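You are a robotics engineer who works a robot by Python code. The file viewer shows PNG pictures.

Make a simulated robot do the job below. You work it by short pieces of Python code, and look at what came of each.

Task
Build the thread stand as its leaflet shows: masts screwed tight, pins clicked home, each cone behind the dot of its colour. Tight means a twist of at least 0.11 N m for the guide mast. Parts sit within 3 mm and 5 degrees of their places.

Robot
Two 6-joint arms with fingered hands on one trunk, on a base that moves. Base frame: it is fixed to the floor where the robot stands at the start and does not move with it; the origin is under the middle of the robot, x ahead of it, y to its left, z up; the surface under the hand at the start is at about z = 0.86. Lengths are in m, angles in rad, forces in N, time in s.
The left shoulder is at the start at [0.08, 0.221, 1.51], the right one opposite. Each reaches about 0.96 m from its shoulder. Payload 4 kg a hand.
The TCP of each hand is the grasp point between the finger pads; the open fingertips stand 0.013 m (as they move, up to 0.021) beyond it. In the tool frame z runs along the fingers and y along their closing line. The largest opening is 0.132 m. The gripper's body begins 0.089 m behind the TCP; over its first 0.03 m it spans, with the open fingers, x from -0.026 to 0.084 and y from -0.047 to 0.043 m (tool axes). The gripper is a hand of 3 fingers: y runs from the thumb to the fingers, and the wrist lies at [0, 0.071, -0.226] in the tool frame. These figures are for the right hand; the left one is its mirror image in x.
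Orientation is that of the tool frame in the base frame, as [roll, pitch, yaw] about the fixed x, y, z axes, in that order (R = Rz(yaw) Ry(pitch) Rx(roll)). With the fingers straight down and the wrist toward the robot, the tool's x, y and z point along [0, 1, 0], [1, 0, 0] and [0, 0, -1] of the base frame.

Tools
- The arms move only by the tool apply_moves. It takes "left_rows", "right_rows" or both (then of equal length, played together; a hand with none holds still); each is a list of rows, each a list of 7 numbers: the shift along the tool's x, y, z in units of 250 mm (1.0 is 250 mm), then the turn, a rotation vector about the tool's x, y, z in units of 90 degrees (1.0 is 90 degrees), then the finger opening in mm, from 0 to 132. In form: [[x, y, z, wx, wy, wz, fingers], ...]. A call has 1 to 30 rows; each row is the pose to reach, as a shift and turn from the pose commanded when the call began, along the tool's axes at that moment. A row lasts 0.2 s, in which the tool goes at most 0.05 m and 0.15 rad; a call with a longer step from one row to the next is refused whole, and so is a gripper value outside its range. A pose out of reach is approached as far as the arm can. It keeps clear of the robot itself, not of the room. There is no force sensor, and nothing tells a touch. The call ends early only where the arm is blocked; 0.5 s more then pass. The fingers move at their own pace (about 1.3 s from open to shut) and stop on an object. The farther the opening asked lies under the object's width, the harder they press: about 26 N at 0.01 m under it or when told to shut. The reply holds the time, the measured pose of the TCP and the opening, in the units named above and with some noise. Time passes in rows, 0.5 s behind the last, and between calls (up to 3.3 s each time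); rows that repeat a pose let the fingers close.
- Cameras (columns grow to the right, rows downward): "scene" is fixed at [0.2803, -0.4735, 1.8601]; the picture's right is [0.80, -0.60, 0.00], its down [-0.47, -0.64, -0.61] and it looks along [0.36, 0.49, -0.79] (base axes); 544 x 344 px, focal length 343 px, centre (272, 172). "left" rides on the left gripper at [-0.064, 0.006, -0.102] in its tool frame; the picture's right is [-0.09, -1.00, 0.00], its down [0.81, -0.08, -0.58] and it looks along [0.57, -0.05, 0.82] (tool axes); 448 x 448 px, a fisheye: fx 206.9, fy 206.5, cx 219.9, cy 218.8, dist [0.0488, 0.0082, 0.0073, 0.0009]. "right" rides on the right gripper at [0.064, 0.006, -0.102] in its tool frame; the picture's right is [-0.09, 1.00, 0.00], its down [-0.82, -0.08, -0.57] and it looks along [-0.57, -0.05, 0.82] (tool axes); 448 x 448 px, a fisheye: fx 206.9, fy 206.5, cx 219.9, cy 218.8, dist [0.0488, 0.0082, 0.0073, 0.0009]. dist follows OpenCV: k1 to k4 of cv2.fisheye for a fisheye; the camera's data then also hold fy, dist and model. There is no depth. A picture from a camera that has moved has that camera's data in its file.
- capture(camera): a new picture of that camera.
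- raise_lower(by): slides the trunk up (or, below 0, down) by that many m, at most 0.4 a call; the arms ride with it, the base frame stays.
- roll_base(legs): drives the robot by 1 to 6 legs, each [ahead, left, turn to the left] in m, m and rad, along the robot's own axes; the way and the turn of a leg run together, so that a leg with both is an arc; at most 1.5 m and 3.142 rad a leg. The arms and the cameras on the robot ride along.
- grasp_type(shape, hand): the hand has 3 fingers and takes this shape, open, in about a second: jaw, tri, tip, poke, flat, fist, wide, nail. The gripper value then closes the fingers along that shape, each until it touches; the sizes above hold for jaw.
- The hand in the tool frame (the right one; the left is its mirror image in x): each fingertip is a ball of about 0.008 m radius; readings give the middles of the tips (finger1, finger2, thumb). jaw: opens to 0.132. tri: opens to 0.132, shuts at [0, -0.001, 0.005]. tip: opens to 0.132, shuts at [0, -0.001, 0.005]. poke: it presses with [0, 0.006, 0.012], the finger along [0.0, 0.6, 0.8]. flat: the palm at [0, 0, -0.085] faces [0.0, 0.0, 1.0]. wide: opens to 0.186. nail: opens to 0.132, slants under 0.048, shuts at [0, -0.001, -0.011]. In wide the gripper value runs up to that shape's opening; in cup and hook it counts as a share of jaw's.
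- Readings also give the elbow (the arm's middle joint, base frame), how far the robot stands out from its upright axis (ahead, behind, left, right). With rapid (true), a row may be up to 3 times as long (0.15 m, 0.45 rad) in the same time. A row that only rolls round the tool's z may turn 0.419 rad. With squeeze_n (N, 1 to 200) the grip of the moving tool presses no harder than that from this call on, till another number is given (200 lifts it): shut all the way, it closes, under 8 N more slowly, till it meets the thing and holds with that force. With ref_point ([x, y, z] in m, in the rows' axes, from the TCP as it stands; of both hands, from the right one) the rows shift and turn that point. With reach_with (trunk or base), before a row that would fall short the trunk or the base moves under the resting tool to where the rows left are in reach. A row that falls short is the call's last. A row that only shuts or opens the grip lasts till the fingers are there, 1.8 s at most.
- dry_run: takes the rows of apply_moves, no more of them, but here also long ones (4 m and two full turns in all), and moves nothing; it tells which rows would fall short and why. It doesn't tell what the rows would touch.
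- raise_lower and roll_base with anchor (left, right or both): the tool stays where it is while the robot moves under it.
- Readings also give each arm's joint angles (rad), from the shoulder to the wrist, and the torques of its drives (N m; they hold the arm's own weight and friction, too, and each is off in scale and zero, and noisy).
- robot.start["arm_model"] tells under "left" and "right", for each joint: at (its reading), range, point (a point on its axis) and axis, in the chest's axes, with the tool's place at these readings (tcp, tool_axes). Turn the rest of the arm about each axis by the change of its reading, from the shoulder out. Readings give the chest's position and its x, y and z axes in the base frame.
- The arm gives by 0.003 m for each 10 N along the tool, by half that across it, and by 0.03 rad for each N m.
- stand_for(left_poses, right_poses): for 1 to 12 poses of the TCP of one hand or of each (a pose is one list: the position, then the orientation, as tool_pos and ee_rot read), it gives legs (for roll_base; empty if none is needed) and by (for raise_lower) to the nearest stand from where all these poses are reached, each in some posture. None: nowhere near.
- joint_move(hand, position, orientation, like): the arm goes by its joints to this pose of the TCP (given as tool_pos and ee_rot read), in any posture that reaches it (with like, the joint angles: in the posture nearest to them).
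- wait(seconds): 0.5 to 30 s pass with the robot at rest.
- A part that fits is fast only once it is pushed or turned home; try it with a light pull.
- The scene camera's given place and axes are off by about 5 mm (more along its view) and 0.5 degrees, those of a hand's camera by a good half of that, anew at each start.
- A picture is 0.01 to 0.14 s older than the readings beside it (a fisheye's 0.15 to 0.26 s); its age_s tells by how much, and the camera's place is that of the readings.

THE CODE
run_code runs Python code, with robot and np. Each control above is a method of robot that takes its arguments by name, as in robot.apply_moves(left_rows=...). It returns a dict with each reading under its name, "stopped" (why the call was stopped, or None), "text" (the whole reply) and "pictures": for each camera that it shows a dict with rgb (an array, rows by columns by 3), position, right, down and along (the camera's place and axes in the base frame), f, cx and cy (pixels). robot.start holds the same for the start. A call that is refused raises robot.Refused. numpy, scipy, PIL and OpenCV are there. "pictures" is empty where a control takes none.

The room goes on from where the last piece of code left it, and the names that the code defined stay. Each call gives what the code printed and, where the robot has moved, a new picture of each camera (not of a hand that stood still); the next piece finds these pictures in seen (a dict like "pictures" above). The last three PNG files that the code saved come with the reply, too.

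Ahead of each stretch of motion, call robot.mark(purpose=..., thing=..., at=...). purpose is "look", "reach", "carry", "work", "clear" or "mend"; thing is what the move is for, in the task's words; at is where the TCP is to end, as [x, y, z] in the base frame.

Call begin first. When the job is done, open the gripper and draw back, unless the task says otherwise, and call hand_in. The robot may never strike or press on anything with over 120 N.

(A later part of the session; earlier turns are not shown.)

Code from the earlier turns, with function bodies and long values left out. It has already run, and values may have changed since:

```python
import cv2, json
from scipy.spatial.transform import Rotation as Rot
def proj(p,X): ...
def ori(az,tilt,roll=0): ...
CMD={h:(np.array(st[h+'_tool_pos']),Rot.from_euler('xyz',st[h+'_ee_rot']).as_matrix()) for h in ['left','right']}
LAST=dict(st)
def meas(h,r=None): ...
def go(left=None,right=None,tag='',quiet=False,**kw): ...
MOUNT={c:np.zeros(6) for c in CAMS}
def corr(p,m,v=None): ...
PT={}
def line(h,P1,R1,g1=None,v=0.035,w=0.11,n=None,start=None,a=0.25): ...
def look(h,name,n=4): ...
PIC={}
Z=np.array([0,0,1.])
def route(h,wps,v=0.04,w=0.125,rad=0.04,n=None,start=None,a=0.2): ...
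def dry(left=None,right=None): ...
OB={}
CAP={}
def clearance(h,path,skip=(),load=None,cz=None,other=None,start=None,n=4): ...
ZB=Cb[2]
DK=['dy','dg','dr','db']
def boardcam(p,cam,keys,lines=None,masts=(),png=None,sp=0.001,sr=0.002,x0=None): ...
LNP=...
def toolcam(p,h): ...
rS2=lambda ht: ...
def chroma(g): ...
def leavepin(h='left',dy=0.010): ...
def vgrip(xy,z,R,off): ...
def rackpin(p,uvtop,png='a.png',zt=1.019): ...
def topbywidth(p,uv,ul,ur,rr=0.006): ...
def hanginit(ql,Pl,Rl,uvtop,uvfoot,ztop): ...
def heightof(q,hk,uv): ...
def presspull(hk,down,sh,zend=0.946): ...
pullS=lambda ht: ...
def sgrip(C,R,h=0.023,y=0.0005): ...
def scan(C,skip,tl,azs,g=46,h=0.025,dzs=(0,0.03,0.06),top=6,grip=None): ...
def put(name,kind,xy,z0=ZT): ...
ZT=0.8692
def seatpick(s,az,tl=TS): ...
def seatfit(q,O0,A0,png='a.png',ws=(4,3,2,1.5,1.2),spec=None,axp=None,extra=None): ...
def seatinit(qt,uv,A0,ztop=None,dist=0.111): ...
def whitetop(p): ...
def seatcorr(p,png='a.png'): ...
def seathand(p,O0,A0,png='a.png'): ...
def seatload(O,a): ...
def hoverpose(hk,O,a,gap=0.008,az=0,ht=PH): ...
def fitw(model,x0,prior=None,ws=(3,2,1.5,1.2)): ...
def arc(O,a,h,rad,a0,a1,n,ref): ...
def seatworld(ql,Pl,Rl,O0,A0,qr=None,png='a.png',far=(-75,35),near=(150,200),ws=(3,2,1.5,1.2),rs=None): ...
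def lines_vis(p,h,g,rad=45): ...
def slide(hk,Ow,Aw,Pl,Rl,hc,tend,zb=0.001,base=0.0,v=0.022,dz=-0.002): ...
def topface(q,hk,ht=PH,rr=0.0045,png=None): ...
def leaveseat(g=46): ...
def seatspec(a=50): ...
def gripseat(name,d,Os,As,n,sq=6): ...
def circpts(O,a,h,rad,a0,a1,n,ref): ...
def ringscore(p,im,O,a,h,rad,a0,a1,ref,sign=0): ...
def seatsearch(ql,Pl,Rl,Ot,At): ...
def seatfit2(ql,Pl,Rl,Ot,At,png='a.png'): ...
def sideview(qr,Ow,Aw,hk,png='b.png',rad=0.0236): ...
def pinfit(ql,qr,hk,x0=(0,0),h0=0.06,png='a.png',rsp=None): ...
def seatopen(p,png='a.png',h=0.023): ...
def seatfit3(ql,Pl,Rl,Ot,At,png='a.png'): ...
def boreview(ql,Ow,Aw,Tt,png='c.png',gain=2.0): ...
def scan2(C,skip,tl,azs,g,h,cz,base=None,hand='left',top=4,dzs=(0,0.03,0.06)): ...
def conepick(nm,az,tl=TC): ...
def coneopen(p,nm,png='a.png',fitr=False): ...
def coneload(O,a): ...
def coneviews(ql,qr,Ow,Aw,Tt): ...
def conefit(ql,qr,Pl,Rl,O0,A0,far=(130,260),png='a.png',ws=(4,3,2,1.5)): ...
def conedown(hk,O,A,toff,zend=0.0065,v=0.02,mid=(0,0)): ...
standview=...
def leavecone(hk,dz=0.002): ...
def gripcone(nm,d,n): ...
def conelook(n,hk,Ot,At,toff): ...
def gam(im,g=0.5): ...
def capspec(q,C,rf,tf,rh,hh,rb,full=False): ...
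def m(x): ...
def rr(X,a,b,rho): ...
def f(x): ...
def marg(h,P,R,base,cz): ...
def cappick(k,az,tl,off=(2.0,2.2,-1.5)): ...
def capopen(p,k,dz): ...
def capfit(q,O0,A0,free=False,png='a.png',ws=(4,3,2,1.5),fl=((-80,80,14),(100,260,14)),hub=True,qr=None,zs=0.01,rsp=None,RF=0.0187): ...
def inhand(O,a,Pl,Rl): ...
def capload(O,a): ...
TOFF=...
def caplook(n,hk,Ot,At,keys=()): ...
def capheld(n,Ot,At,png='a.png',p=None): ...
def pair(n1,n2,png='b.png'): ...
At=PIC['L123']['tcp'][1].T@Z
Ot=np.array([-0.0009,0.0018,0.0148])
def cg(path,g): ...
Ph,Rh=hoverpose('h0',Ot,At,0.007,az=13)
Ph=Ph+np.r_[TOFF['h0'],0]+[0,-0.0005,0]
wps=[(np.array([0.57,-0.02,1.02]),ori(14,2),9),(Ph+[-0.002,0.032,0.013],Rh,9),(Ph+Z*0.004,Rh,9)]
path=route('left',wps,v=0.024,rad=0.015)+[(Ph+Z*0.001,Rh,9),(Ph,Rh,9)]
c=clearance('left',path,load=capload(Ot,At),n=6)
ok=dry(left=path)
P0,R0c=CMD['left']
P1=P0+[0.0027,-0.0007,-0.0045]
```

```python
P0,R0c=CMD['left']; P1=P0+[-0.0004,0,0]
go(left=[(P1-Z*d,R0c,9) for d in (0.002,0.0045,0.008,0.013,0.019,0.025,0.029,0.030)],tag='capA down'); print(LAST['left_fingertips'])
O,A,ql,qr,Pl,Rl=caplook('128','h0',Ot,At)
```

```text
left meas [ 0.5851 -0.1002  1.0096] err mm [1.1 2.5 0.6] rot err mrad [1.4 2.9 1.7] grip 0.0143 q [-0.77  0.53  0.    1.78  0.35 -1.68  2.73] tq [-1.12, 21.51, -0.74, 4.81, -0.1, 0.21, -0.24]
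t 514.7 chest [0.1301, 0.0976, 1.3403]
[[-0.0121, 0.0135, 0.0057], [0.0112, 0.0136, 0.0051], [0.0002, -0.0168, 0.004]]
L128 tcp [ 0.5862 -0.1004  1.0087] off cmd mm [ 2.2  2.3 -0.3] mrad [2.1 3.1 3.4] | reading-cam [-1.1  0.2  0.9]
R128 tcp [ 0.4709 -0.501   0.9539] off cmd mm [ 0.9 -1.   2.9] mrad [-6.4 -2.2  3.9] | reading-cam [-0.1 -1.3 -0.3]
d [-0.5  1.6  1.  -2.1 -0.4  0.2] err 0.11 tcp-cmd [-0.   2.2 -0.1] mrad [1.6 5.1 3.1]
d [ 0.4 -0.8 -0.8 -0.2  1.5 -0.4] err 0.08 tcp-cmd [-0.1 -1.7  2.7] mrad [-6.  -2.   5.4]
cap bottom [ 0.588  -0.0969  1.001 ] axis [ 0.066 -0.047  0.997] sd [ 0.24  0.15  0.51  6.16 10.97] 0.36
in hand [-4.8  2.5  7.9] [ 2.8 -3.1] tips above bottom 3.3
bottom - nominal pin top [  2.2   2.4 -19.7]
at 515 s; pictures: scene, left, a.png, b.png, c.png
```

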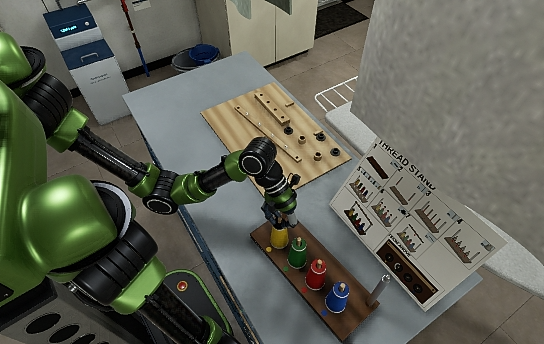

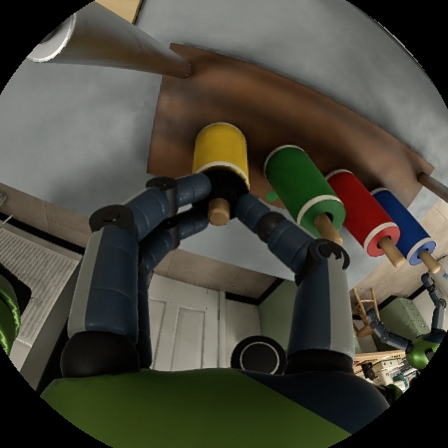

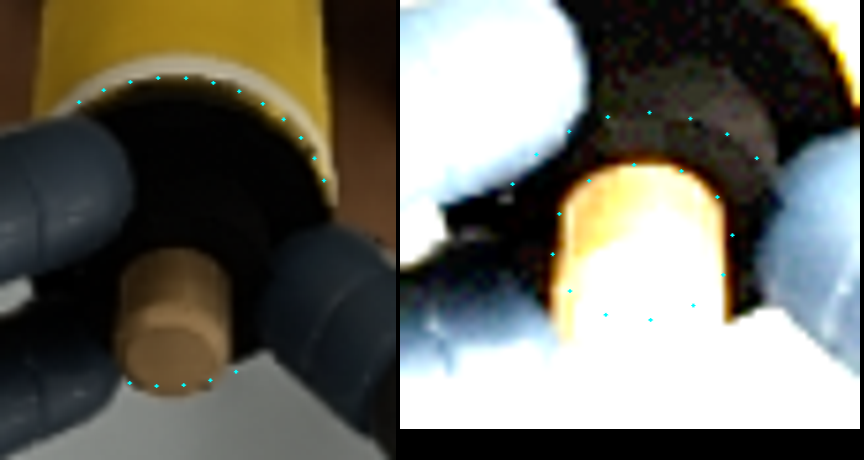

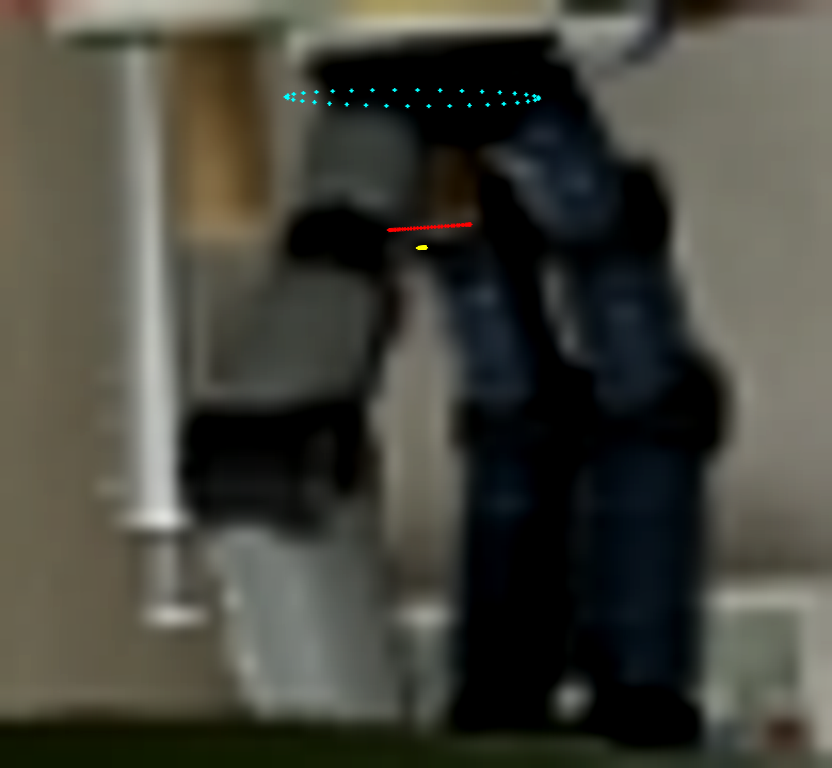

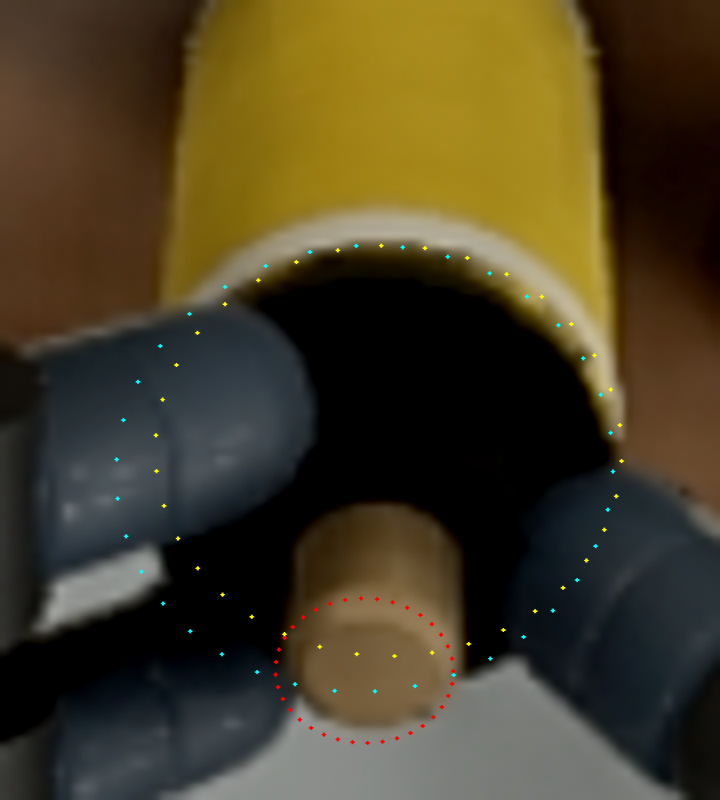

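```python
def putcap(hk): OB['capon'+hk[1]]=[(PT[hk][0],PT[hk][1],0.019,ZB+0.110,ZB+0.114),(PT[hk][0],PT[hk][1],0.0106,ZB+0.110,ZB+0.126)]
def leavecap(dz=0.001):
    P0,R0c=CMD['left']; P1=P0-Z*dz
    return [(P1,R0c,9),(P1,R0c,28)],[(P1+Z*0.005,R0c,34),(P1+Z*0.02,R0c,36)]
putcap('h0'); lv,lv2=leavecap(); PA,RA=cappick('B',62,0,off=(2.0,2.5,-2.0))
P0,R0c=CMD['left']
wps=[(P0+[0,0.004,0.043],R0c,36),(np.array([0.585,0.0,1.04]),ori(17,4),36),(np.array([0.67,0.11,1.0]),ori(30,3),36),(np.array([0.87,0.24,0.96]),ori(58,0),36),(PA+Z*0.04,RA,36),(PA+Z*0.02,RA,36)]
r2=lv2+route('left',wps,start=lv2[-1],v=0.038,rad=0.02)+[(PA+Z*0.0125,RA,36),(PA+Z*0.011,RA,36)]
print(len(r2)); c=clearance('left',r2,skip=('capon0',),n=7,start=lv[-1]); ok=len(r2)<=30 and dry(left=r2)
def capabove(n,k,z0=ZT,fl=((-80,80,14),(100,260,14))):
    p=look('left','L'+n,8); P,R=p['tcp']; q=corr(p,MOUNT['left'],np.zeros(6)); Oc,_=capfit(q,CAP[k],Z,RF=0.019,hub=False,fl=fl)
    d=Oc+Z*0.011-(P+R@np.array([0,0.001,0.0047])); zr=z0+0.0166-meas('left')[0][2]
    print('shift',(d*1000).round(1),'z by reading',round(zr*1000,1)); return d,zr,Oc
if c>0.003 and ok:
    robot.mark(purpose='clear',thing='cap on its pin',at=[float(v) for v in wps[0][0]]); go(left=lv,tag='capA set',quiet=True)
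    robot.mark(purpose='reach',thing='second cap',at=[float(v) for v in PA]); go(left=r2,tag='to capB')
    d,zr,Oc=capabove('129','B')
    Rp=look('right','R129',4); qr,Pr,Rr=boardcam(Rp,'right',DK,LNP); standview(qr,cones=[])
```

```text
23
left gaps mm [('cone0', 6, 0), ('capB', 9, 22), ('p3', 9, 0), ('rack', 16, 22), ('mast1', 16, 7), ('table', 17, 22), ('bar', 19, 22)]
left rows 23 bad 0 max step [0.0364 0.074 ]
['every row is in reach']
left meas [0.9128 0.2647 0.8964] err mm [ 0.1  2.4 -2.3] rot err mrad [-0.1  4.1  3.5] grip 0.0365 q [-0.03  0.81  0.    0.92  0.32 -1.1   2.64] tq [-1.32, 31.36, -0.99, 7.02, -0.13, 0.43, -0.22]
t 521.2 chest [0.1318, 0.099, 1.3399]
L129 tcp [0.9146 0.2644 0.8944] off cmd mm [ 1.9  2.2 -4.3] mrad [0.3 6.6 3.3] | reading-cam [-1.8  0.3  2. ]
cap bottom [0.9156 0.2643 0.868 ] axis [0. 0. 1.] sd [  0.09   0.15   0.31 200.   200.  ] 0.12
shift [  1.9  -0.6 -10.8] z by reading -10.6
R129 tcp [ 0.471  -0.5011  0.9539] off cmd mm [ 1.  -1.1  2.9] mrad [-6.4 -2.   3.9] | reading-cam [-0.1 -1.3 -0.2]
d [ 0.4 -0.9 -0.8 -0.5  1.2 -0.3] err 0.08 tcp-cmd [ 0.  -1.9  2.6] mrad [-5.8 -2.   5.1]
at 521 s; pictures: scene, left, a.png, b.png
```

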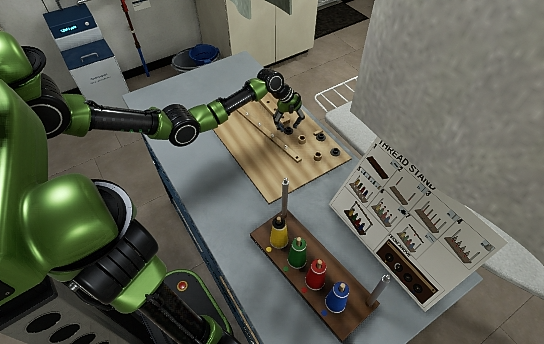

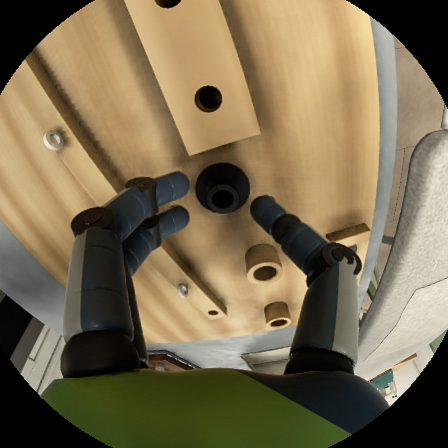

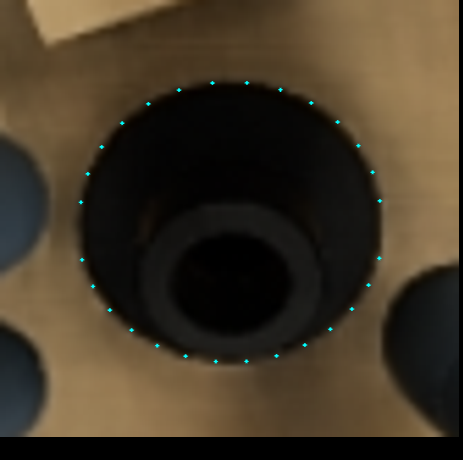

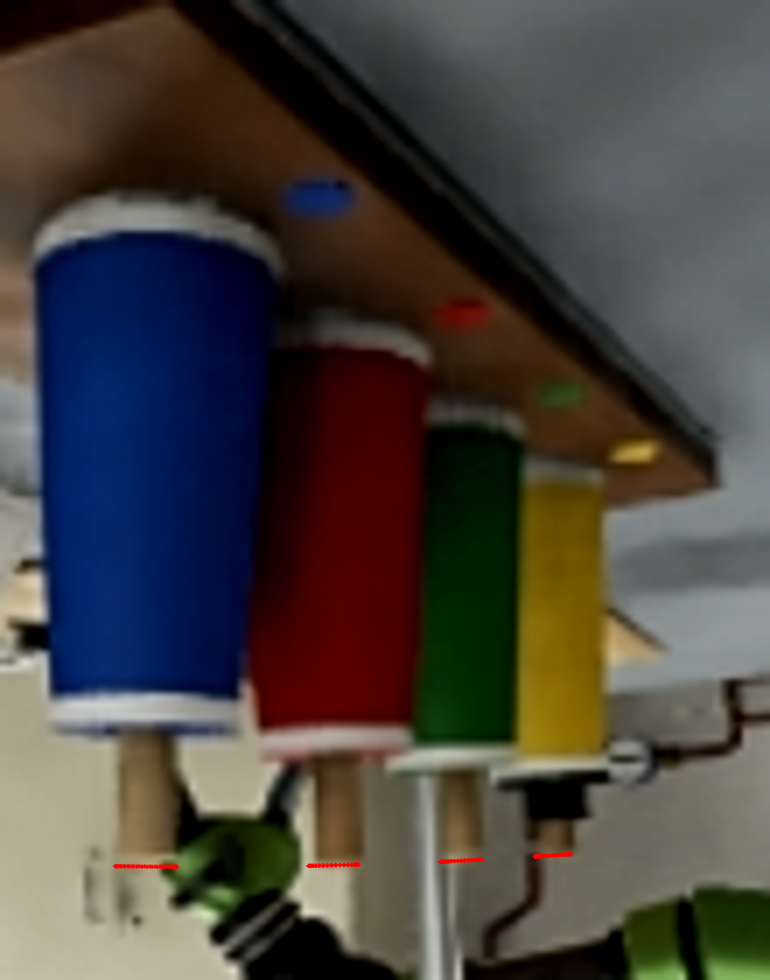

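```python
def gripcap(k,d,dz,n):
    P0,R0c=CMD['left']; P1=P0+[d[0],d[1],dz]
    go(left=[(P1-Z*dz*0.55,R0c,34),(P1+Z*0.0015,R0c,30),(P1,R0c,30),(P1,R0c,9),(P1,R0c,9)],tag='grip cap'+k,squeeze_n=5); print(LAST['left_fingertips'])
    Ot,At=capheld(n,np.array([0,0.0015,0.015]),np.array([0,0,-1.])); return Ot,PIC['L'+n]['tcp'][1].T@Z
Ot,At=gripcap('B',d*0.8,-0.0101,'130'); pair('L123','L130')
```

```text
left meas [0.9167 0.2644 0.888 ] err mm [ 2.5  2.6 -0.6] rot err mrad [-0.6  3.2  3.5] grip 0.0122 q [-0.03  0.81  0.    0.88  0.32 -1.07  2.63] tq [-1.16, 30.81, -0.76, 6.62, -0.05, 0.37, -0.29]
t 523.4 chest [0.1317, 0.0989, 1.3399]
[[-0.0123, 0.0142, 0.0051], [0.0124, 0.0157, 0.0058], [0.0, -0.0135, 0.0042]]
L130 tcp [0.9171 0.2656 0.8865] off cmd mm [ 2.9  3.8 -2.1] mrad [1.3 2.9 4.4] | reading-cam [-0.4 -1.2  1.5]
cap bottom [0.9138 0.2675 0.8715] axis [0.013 0.027 1.   ] sd [0.08 0.2  0.37 8.32 7.01] 0.17
in hand [-0.1  3.7 15. ] [1.7 0.2] tips above bottom 10.5
at 523 s; pictures: scene, left, a.png, b.png
```

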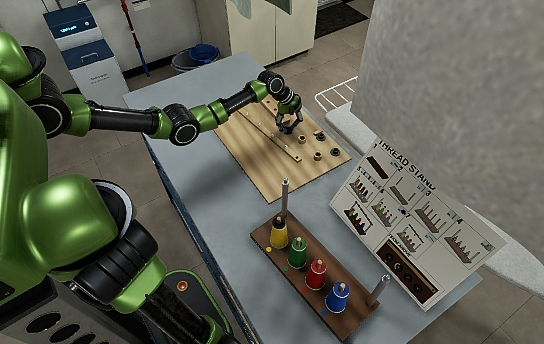

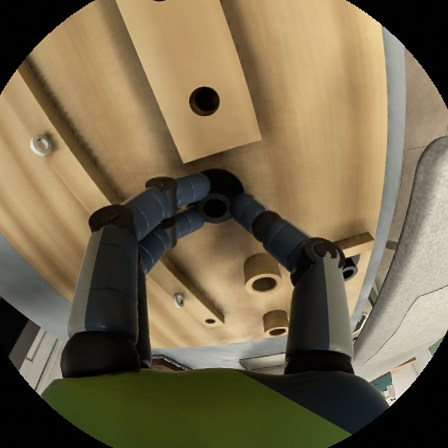

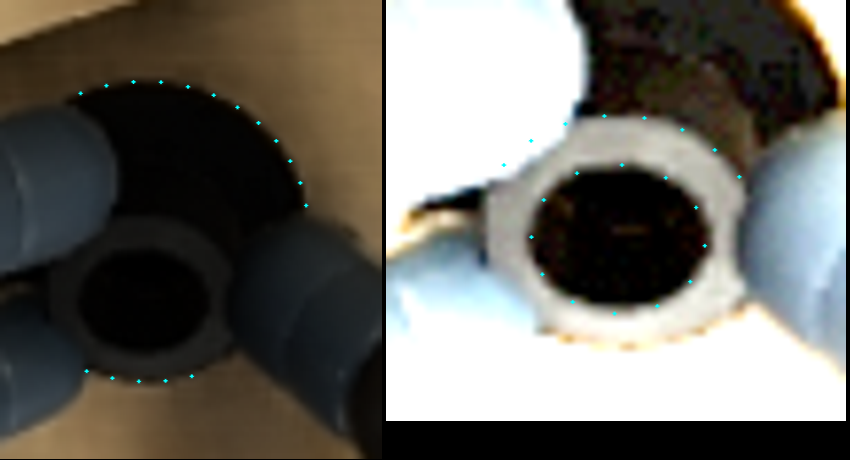

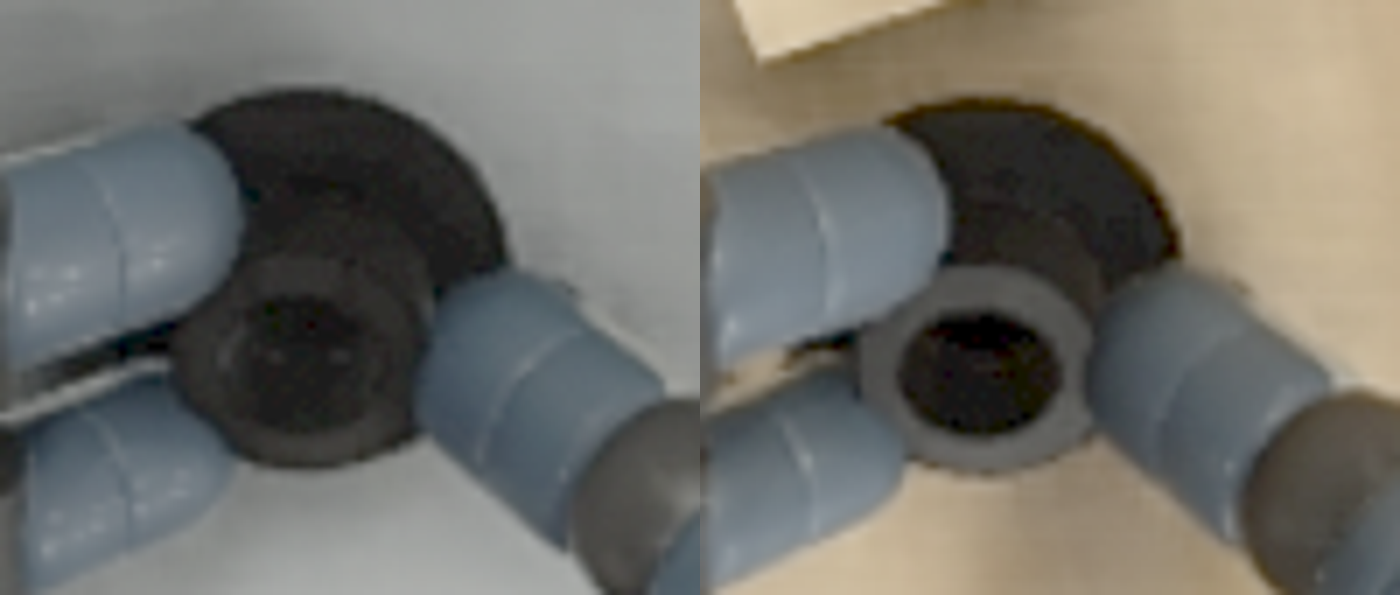

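```python
P0,R0c=CMD['left']
robot.mark(purpose='carry',thing='second cap',at=[float(PT['h1'][0]),float(PT['h1'][1]),1.01])
go(left=[(P0+Z*0.003,R0c,9),(P0+Z*0.008,R0c,9),(P0+Z*0.012,R0c,9)],tag='capB lift'); print(LAST['left_fingertips'])
Ot2,_=capheld('131',Ot,At); pair('L130','L131')
def drift(n1,n2):
    a,b=[cv2.GaussianBlur(np.sqrt(PIC[n]['rgb'].astype(np.float32).mean(2)),(0,0),0.5) for n in (n1,n2)]
    qt=toolcam(PIC[n1],'left'); u=proj(qt,Ot+At*0.016)[0]; msk=np.zeros(a.shape,np.uint8); cv2.circle(msk,(int(round(u[0])),int(round(u[1]))),17,1,-1)
    ys,xs=np.nonzero(msk)
    def f(x):
        v=cv2.remap(b,(xs+x[0]).astype(np.float32)[None],(ys+x[1]).astype(np.float32)[None],cv2.INTER_CUBIC)[0]; return v*x[2]+x[3]-a[ys,xs]
    best=min(((np.abs(f([dx,dy,1,0])-np.median(f([dx,dy,1,0]))).clip(0,1).mean(),dx,dy) for dx in np.arange(-2,2.01,0.125) for dy in np.arange(-3,3.01,0.125))); print('drift px',best[1:],round(best[0],3))
drift('L130','L131')
```

```text
left meas [0.9155 0.2646 0.8975] err mm [ 1.3  2.8 -3.1] rot err mrad [-0.6  3.2  3.5] grip 0.0125 q [-0.03  0.82  0.    0.91  0.32 -1.1   2.64] tq [-0.92, 30.64, -1.04, 7.28, -0.1, 0.3, -0.23]
t 524.5 chest [0.1318, 0.099, 1.3398]
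[[-0.0123, 0.0142, 0.0051], [0.0123, 0.0153, 0.0045], [0.0, -0.0135, 0.0042]]
L131 tcp [0.9172 0.2639 0.8966] off cmd mm [ 3.   2.1 -4. ] mrad [1.7 4.4 5.4] | reading-cam [-1.7  0.7  0.9]
cap bottom [0.9139 0.2659 0.8819] axis [0.033 0.016 0.999] sd [0.08 0.19 0.36 8.46 7.11] 0.16
in hand [-0.2  3.8 14.7] [ 1.7 -1. ] tips above bottom 10.3
drift px (np.float64(0.375), np.float64(0.25)) 0.291
at 525 s; pictures: scene, left, a.png, b.png
```

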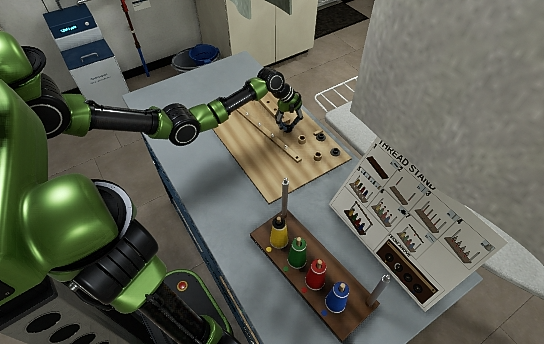

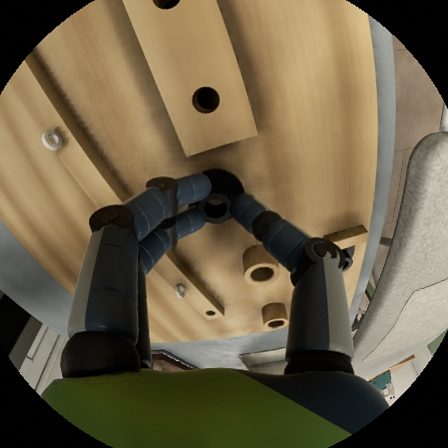

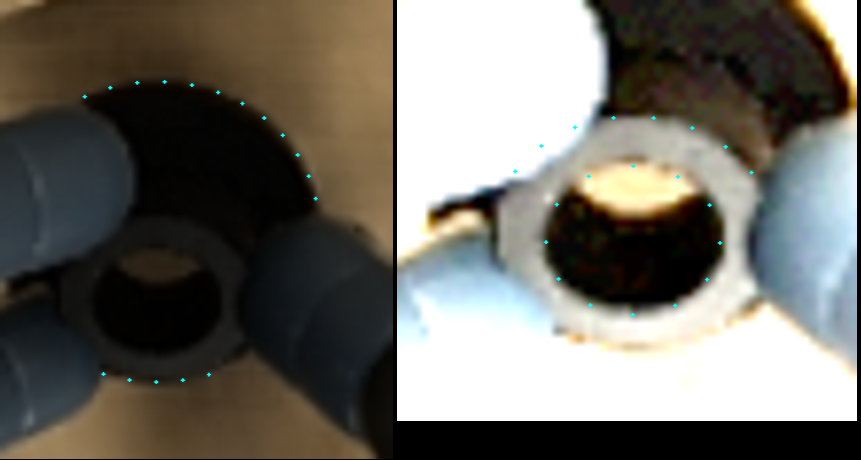

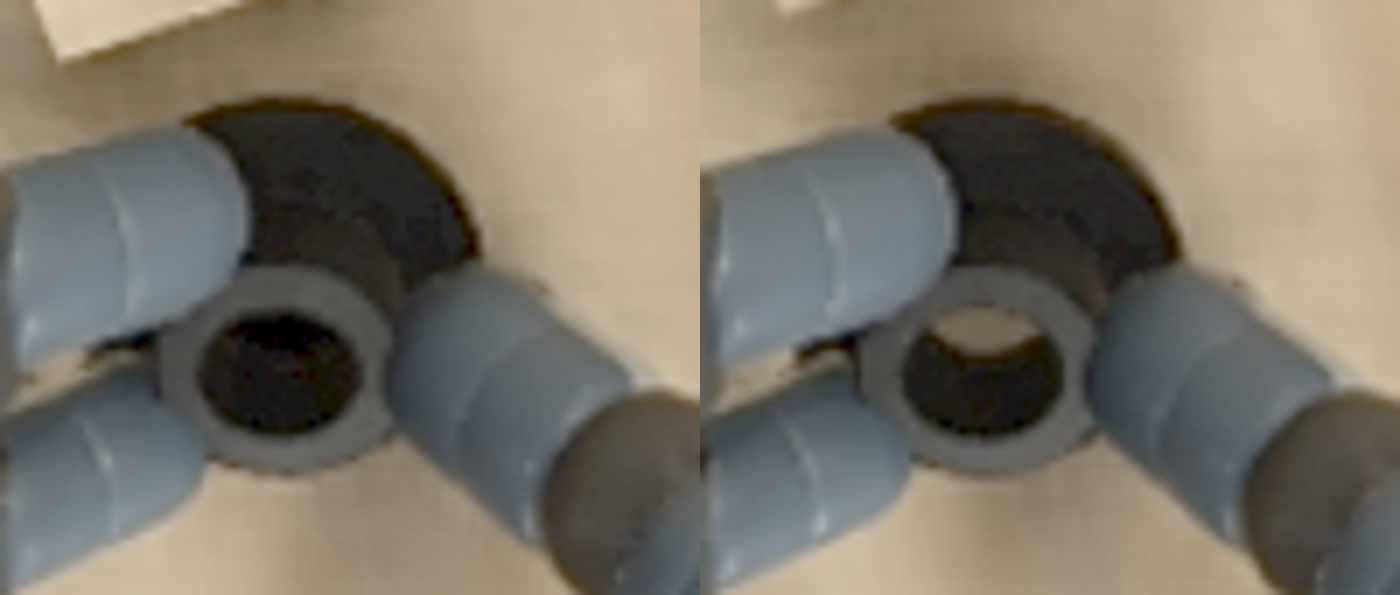

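```python
OB.pop('capB'); P0,R0c=CMD['left']; Ot=np.array([0.0,0.0037,0.0155])
wps=[(P0+[-0.004,-0.002,0.025],R0c,9),(np.array([0.80,0.19,0.935]),ori(46,0),9),(np.array([0.66,0.085,0.94]),ori(26,0),9)]
path=route('left',wps,v=0.026,rad=0.015); c=clearance('left',path,load=capload(Ot,At),n=6,skip=('table',)); ok=dry(left=path)
if ok and c>0.004:
    go(left=path,tag='capB part way'); print(LAST['left_fingertips'])
    Ot2,_=capheld('132',Ot,At); pair('L131','L132'); drift('L131','L132')
```

```text
left gaps mm [('rack', 12, 0), ('bar', 22, 3), ('cup1', 44, 0), ('mast1', 67, 14), ('rest2', 69, 0), ('capC', 88, 0)]
left rows 15 bad 0 max step [0.026  0.0555]
['every row is in reach']
left meas [0.6616 0.0883 0.9397] err mm [ 1.6  3.3 -0.3] rot err mrad [5.  2.5 2.8] grip 0.013 q [-0.38  0.32  0.    1.88  0.44 -1.64  2.57] tq [-1.49, 19.77, -0.94, 6.02, 0.11, 0.3, -0.24]
t 528.0 chest [0.1294, 0.0983, 1.3403]
[[-0.0123, 0.0142, 0.0051], [0.0123, 0.0153, 0.0045], [0.0, -0.0136, 0.0032]]
L132 tcp [0.662  0.0882 0.9391] off cmd mm [ 2.   3.2 -0.9] mrad [5.6 2.1 5.1] | reading-cam [-0.4  0.1  0.6]
cap bottom [0.6597 0.0911 0.9233] axis [ 0.061 -0.008  0.998] sd [0.18 0.16 0.42 5.85 9.37] 0.19
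in hand [ 0.7  3.5 15.9] [ 3.  -1.6] tips above bottom 11.5
drift px (np.float64(-2.0), np.float64(2.75)) 0.734
at 528 s; pictures: scene, left, a.png, b.png
```

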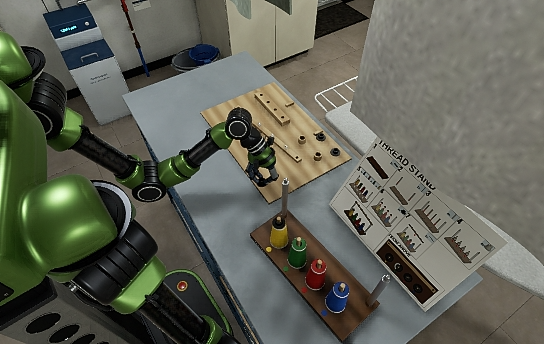

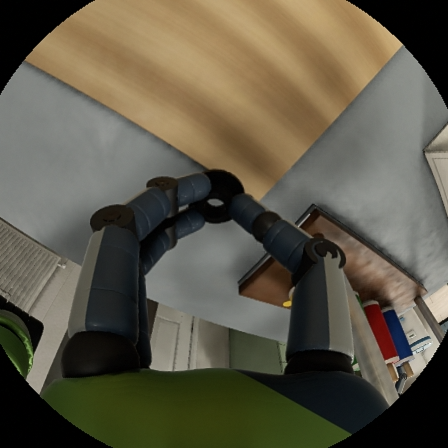

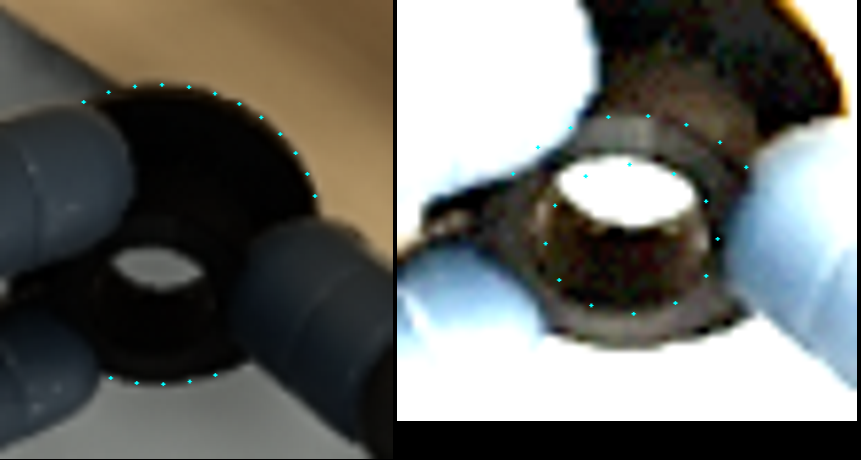

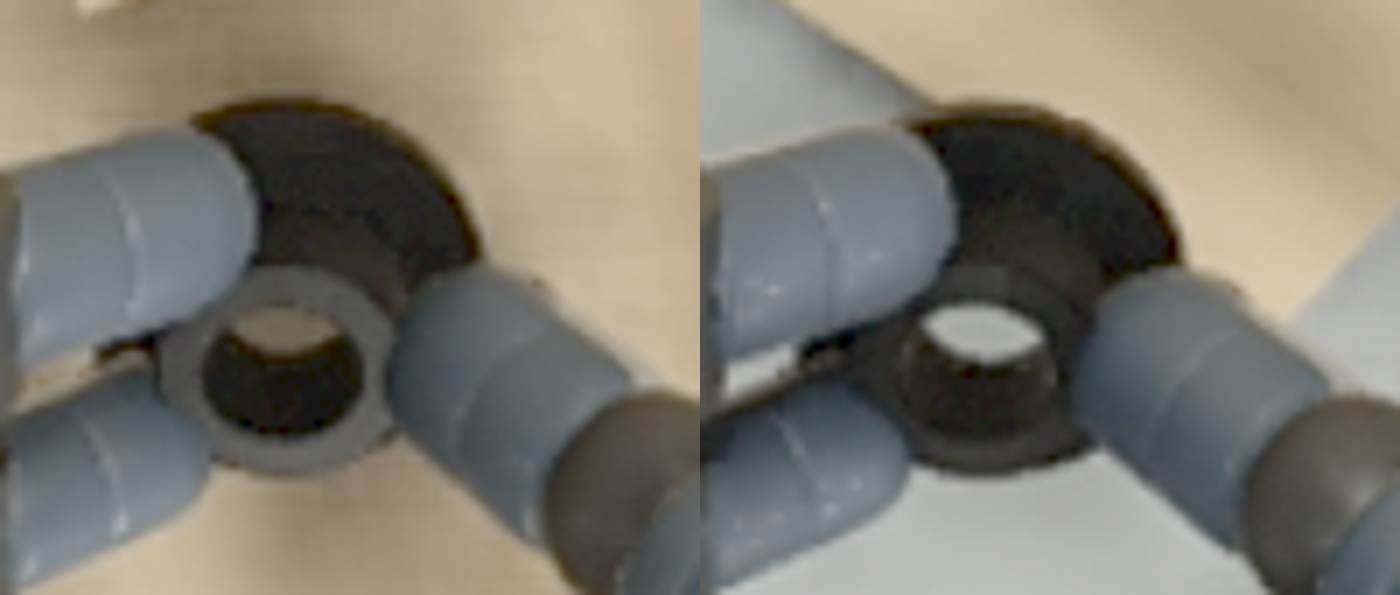

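```python
At=Rot.from_rotvec([0,np.radians(1.2),0]).as_matrix()@At; Ot=np.array([0.0006,0.0036,0.0158]); print(At)
Ph,Rh=hoverpose('h1',Ot,At,0.005,az=8); Ph=Ph+np.r_[TOFF['h1'],0]+[0.001,-0.001,0]; print(Ph)
wps=[(np.array([0.595,0.015,1.02]),ori(18,3),9),(np.array([0.584,-0.06,1.054]),ori(13,2),9),(Ph+[0,0.035,0.014],Rh,9),(Ph+Z*0.004,Rh,9)]
path=route('left',wps,v=0.027,rad=0.015)+[(Ph+Z*0.001,Rh,9),(Ph,Rh,9)]
c=clearance('left',path,load=capload(Ot,At),n=6); ok=dry(left=path)
if ok and c>0.004:
    go(left=path,tag='capB to h1'); print(LAST['left_fingertips'])
    O,A,ql,qr,Pl,Rl=caplook('133','h1',Ot,At)
```

```text
[-0.0208  0.0032 -0.9998]
[ 0.5874 -0.1836  1.0426]
left gaps mm [('p2', 6, 16), ('p3', 18, 9), ('mast1', 22, 4), ('capon0', 29, 9), ('cone1', 34, 16), ('cone0', 43, 8)]
left rows 17 bad 0 max step [0.0261 0.0312]
['every row is in reach']
left meas [ 0.5893 -0.1818  1.0428] err mm [1.9 1.8 0.2] rot err mrad [1.5 6.  1.1] grip 0.0122 q [-0.86  0.72  0.    1.54  0.34 -1.63  2.7 ] tq [-0.62, 27.39, -0.83, 6.45, 0.04, 0.39, -0.29]
t 531.9 chest [0.1311, 0.0965, 1.3399]
[[-0.0123, 0.0142, 0.0051], [0.0124, 0.0155, 0.0047], [-0.0007, -0.0154, 0.004]]
L133 tcp [ 0.5904 -0.1809  1.0413] off cmd mm [ 3.   2.7 -1.3] mrad [3.9 6.1 0.7] | reading-cam [-1.1 -0.9  1.5]
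R133 tcp [ 0.4709 -0.5011  0.9539] off cmd mm [ 0.9 -1.1  2.9] mrad [-6.3 -2.1  4. ] | reading-cam [ 0.  -1.3 -0.3]
d [ 0.6  2.3  1.3 -1.6  0.7 -0.1] err 0.11 tcp-cmd [ 0.4  1.4 -1. ] mrad [3.  7.5 1.2]
d [ 0.2 -0.7 -0.8 -0.2  1.5 -0.3] err 0.08 tcp-cmd [ 0.  -1.9  2.7] mrad [-5.9 -1.7  5.4]
cap bottom [ 0.5873 -0.1789  1.0258] axis [ 0.024 -0.008  1.   ] sd [ 0.22  0.1   0.41  6.75 10.77] 0.22
in hand [ 0.2  3.2 15.8] [ 2.1 -0.2] tips above bottom 11.3
bottom - nominal pin top [-1.3  0.7  5. ]
at 532 s; pictures: scene, left, a.png, b.png, c.png
```

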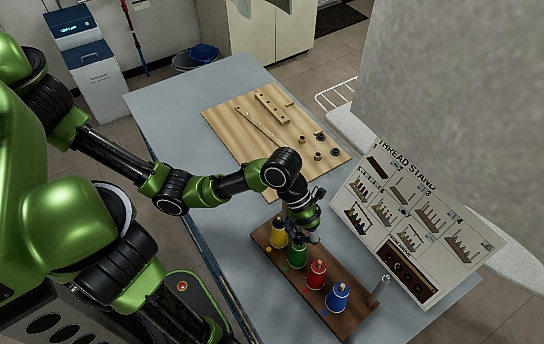

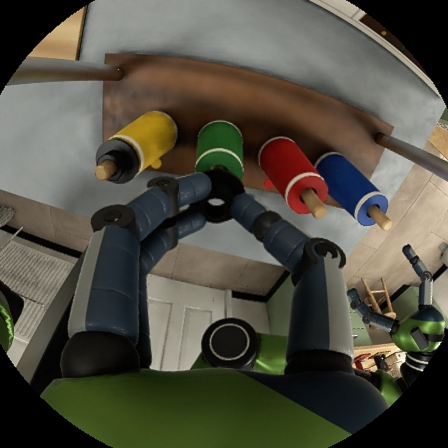

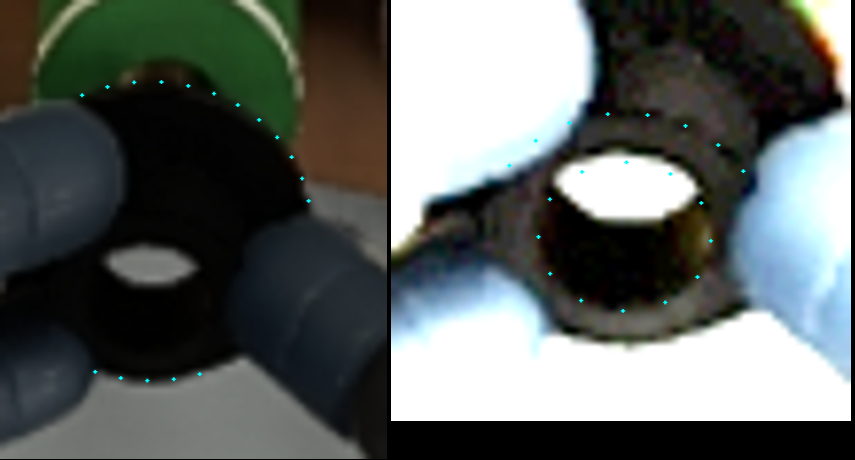

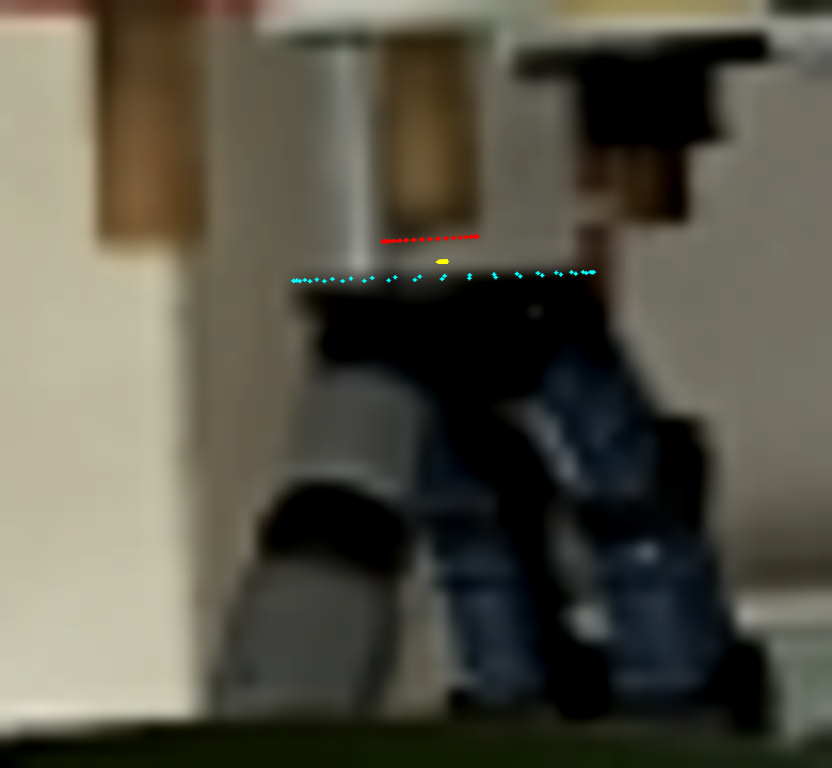

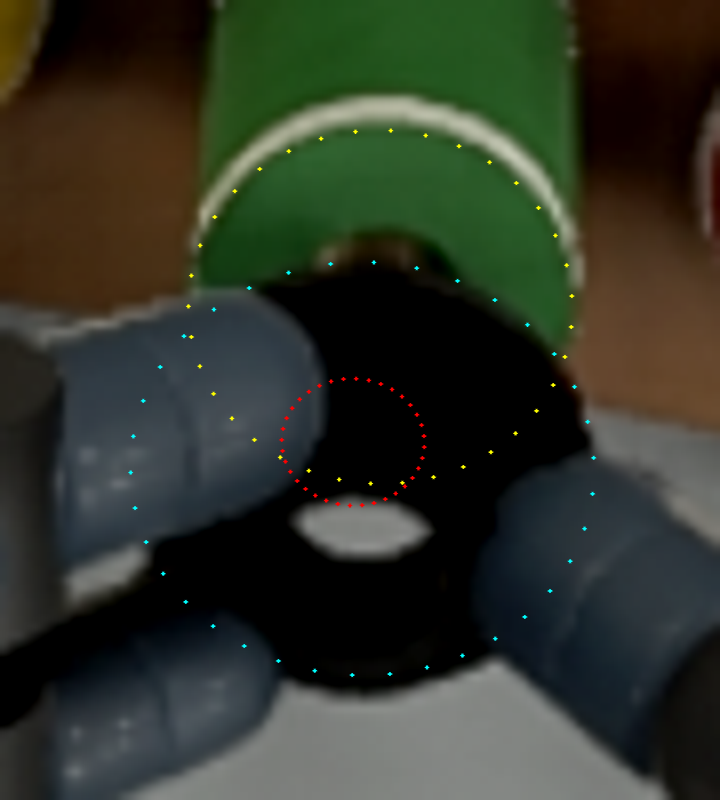

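```python
P0,R0c=CMD['left']; P1=P0+[0.0014,0.0003,0]
go(left=[(P1-Z*d,R0c,9) for d in (0.001,0.0035,0.006,0.0085)],tag='capB on'); print(LAST['left_fingertips'])
O,A,ql,qr,Pl,Rl=caplook('134','h1',Ot,At)
```

```text
left meas [ 0.5906 -0.1797  1.0354] err mm [1.8 3.6 1.3] rot err mrad [1.5 6.  1.1] grip 0.0122 q [-0.86  0.71  0.    1.53  0.34 -1.62  2.7 ] tq [-1.02, 28.27, -0.79, 5.86, -0.07, 0.53, -0.28]
t 533.0 chest [0.1311, 0.0966, 1.34]
[[-0.0123, 0.0142, 0.0051], [0.0124, 0.0155, 0.0047], [-0.0007, -0.0154, 0.004]]
L134 tcp [ 0.5913 -0.1804  1.0345] off cmd mm [2.5 2.9 0.4] mrad [3.8 5.6 0.6] | reading-cam [-0.7  0.7  0.9]
R134 tcp [ 0.471  -0.5011  0.9539] off cmd mm [ 1.  -1.1  2.9] mrad [-6.5 -2.1  4. ] | reading-cam [-0.1 -1.3 -0.2]
d [ 0.2  1.5  1.5 -1.2  0.2  0.3] err 0.09 tcp-cmd [0.4 2.2 0.1] mrad [3.2 6.6 0.5]
d [ 0.3 -0.8 -0.9 -0.3  1.5 -0.2] err 0.08 tcp-cmd [ 0.  -2.   2.7] mrad [-5.9 -1.7  5.4]
cap bottom [ 0.5889 -0.1775  1.0189] axis [ 0.03  -0.037  0.999] sd [ 0.19  0.1   0.39  6.39 10.26] 0.29
in hand [ 0.   3.5 15.3] [ 2.3 -1.9] tips above bottom 10.9
bottom - nominal pin top [ 0.3  2.1 -1.9]
at 533 s; pictures: scene, left, a.png, b.png, c.png
```

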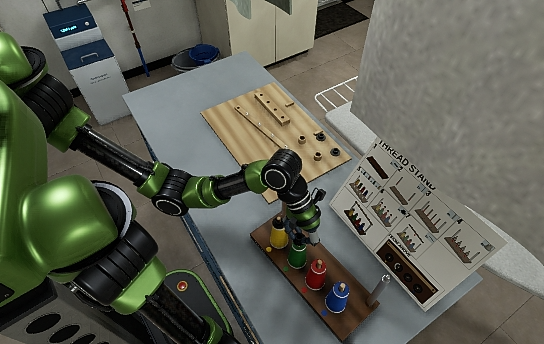

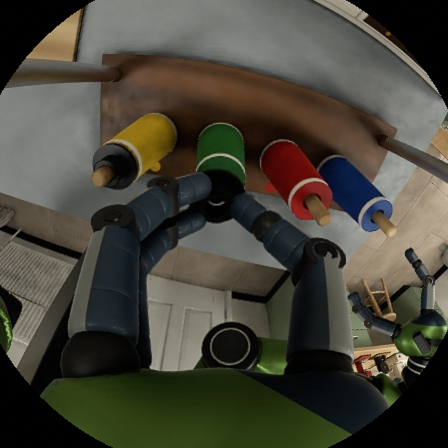

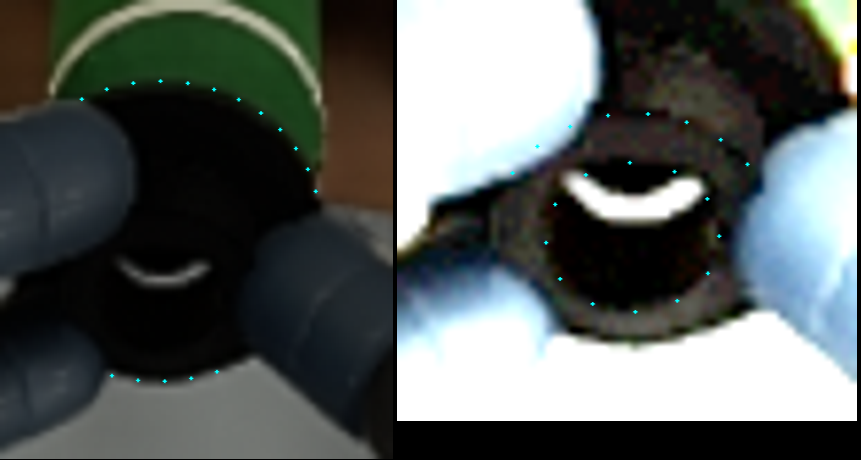

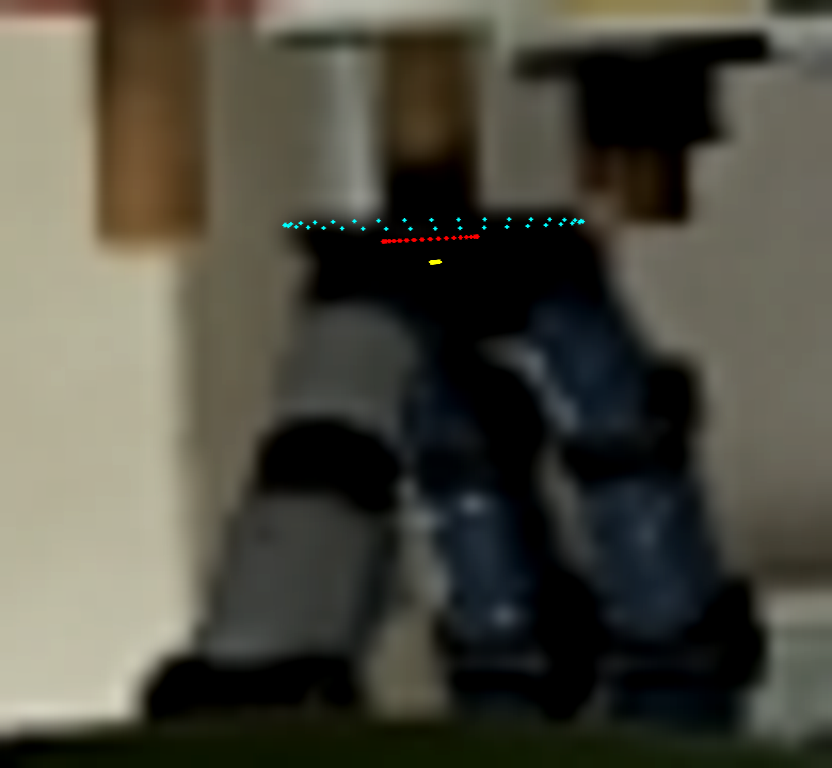

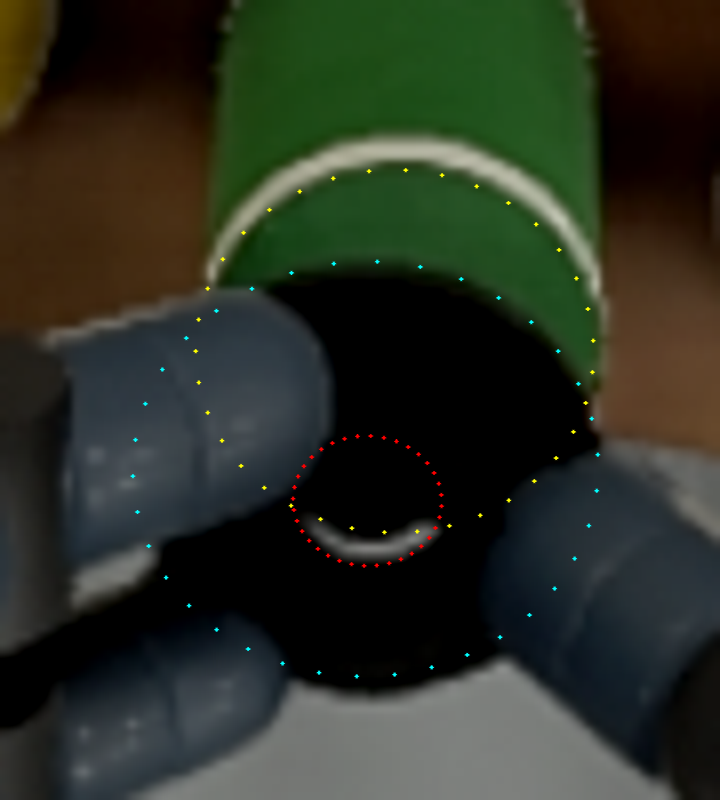

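```python
P0,R0c=CMD['left']; sh=np.array([0.0003,-0.001,0])
go(left=[(P0-Z*d+sh*min(1,max(0,(d-0.004)/0.012)),R0c,9) for d in (0.002,0.005,0.010,0.016,0.021,0.024,0.025)],tag='capB down'); print(LAST['left_fingertips'])
O,A,ql,qr,Pl,Rl=caplook('135','h1',Ot,At)
```

```text
left meas [ 0.591  -0.1814  1.0103] err mm [1.9 2.9 1.2] rot err mrad [1.5 6.  1.1] grip 0.0123 q [-0.86  0.68  0.    1.51  0.34 -1.57  2.68] tq [-1.72, 25.11, -0.83, 5.02, -0.04, 0.25, -0.22]
t 534.8 chest [0.1309, 0.0969, 1.34]
[[-0.0123, 0.0142, 0.0051], [0.0124, 0.0155, 0.0047], [-0.0007, -0.0154, 0.004]]
L135 tcp [ 0.5918 -0.1826  1.0098] off cmd mm [2.7 1.7 0.7] mrad [4.2 4.1 2.1] | reading-cam [-0.8  1.2  0.5]
R135 tcp [ 0.4709 -0.5009  0.9539] off cmd mm [ 0.9 -0.9  2.9] mrad [-6.5 -2.2  3.9] | reading-cam [-0.1 -1.4 -0.2]
d [-0.5  2.   1.6 -2.  -1.2  0.6] err 0.06 tcp-cmd [-0.1  1.6  0.7] mrad [4.4 6.3 0.9]
d [ 0.4 -0.6 -0.8 -0.2  1.7 -0.2] err 0.07 tcp-cmd [-0.  -1.6  2.8] mrad [-6.  -1.7  5.5]
cap bottom [ 0.59   -0.1797  0.9961] axis [ 0.016 -0.03   0.999] sd [0.23 0.11 0.52 6.4  9.94] 0.18
in hand [-1.2  2.6 13.7] [ 1.5 -1.4] tips above bottom 9.2
bottom - nominal pin top [  1.4  -0.1 -24.7]
at 535 s; pictures: scene, left, a.png, b.png, c.png
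```

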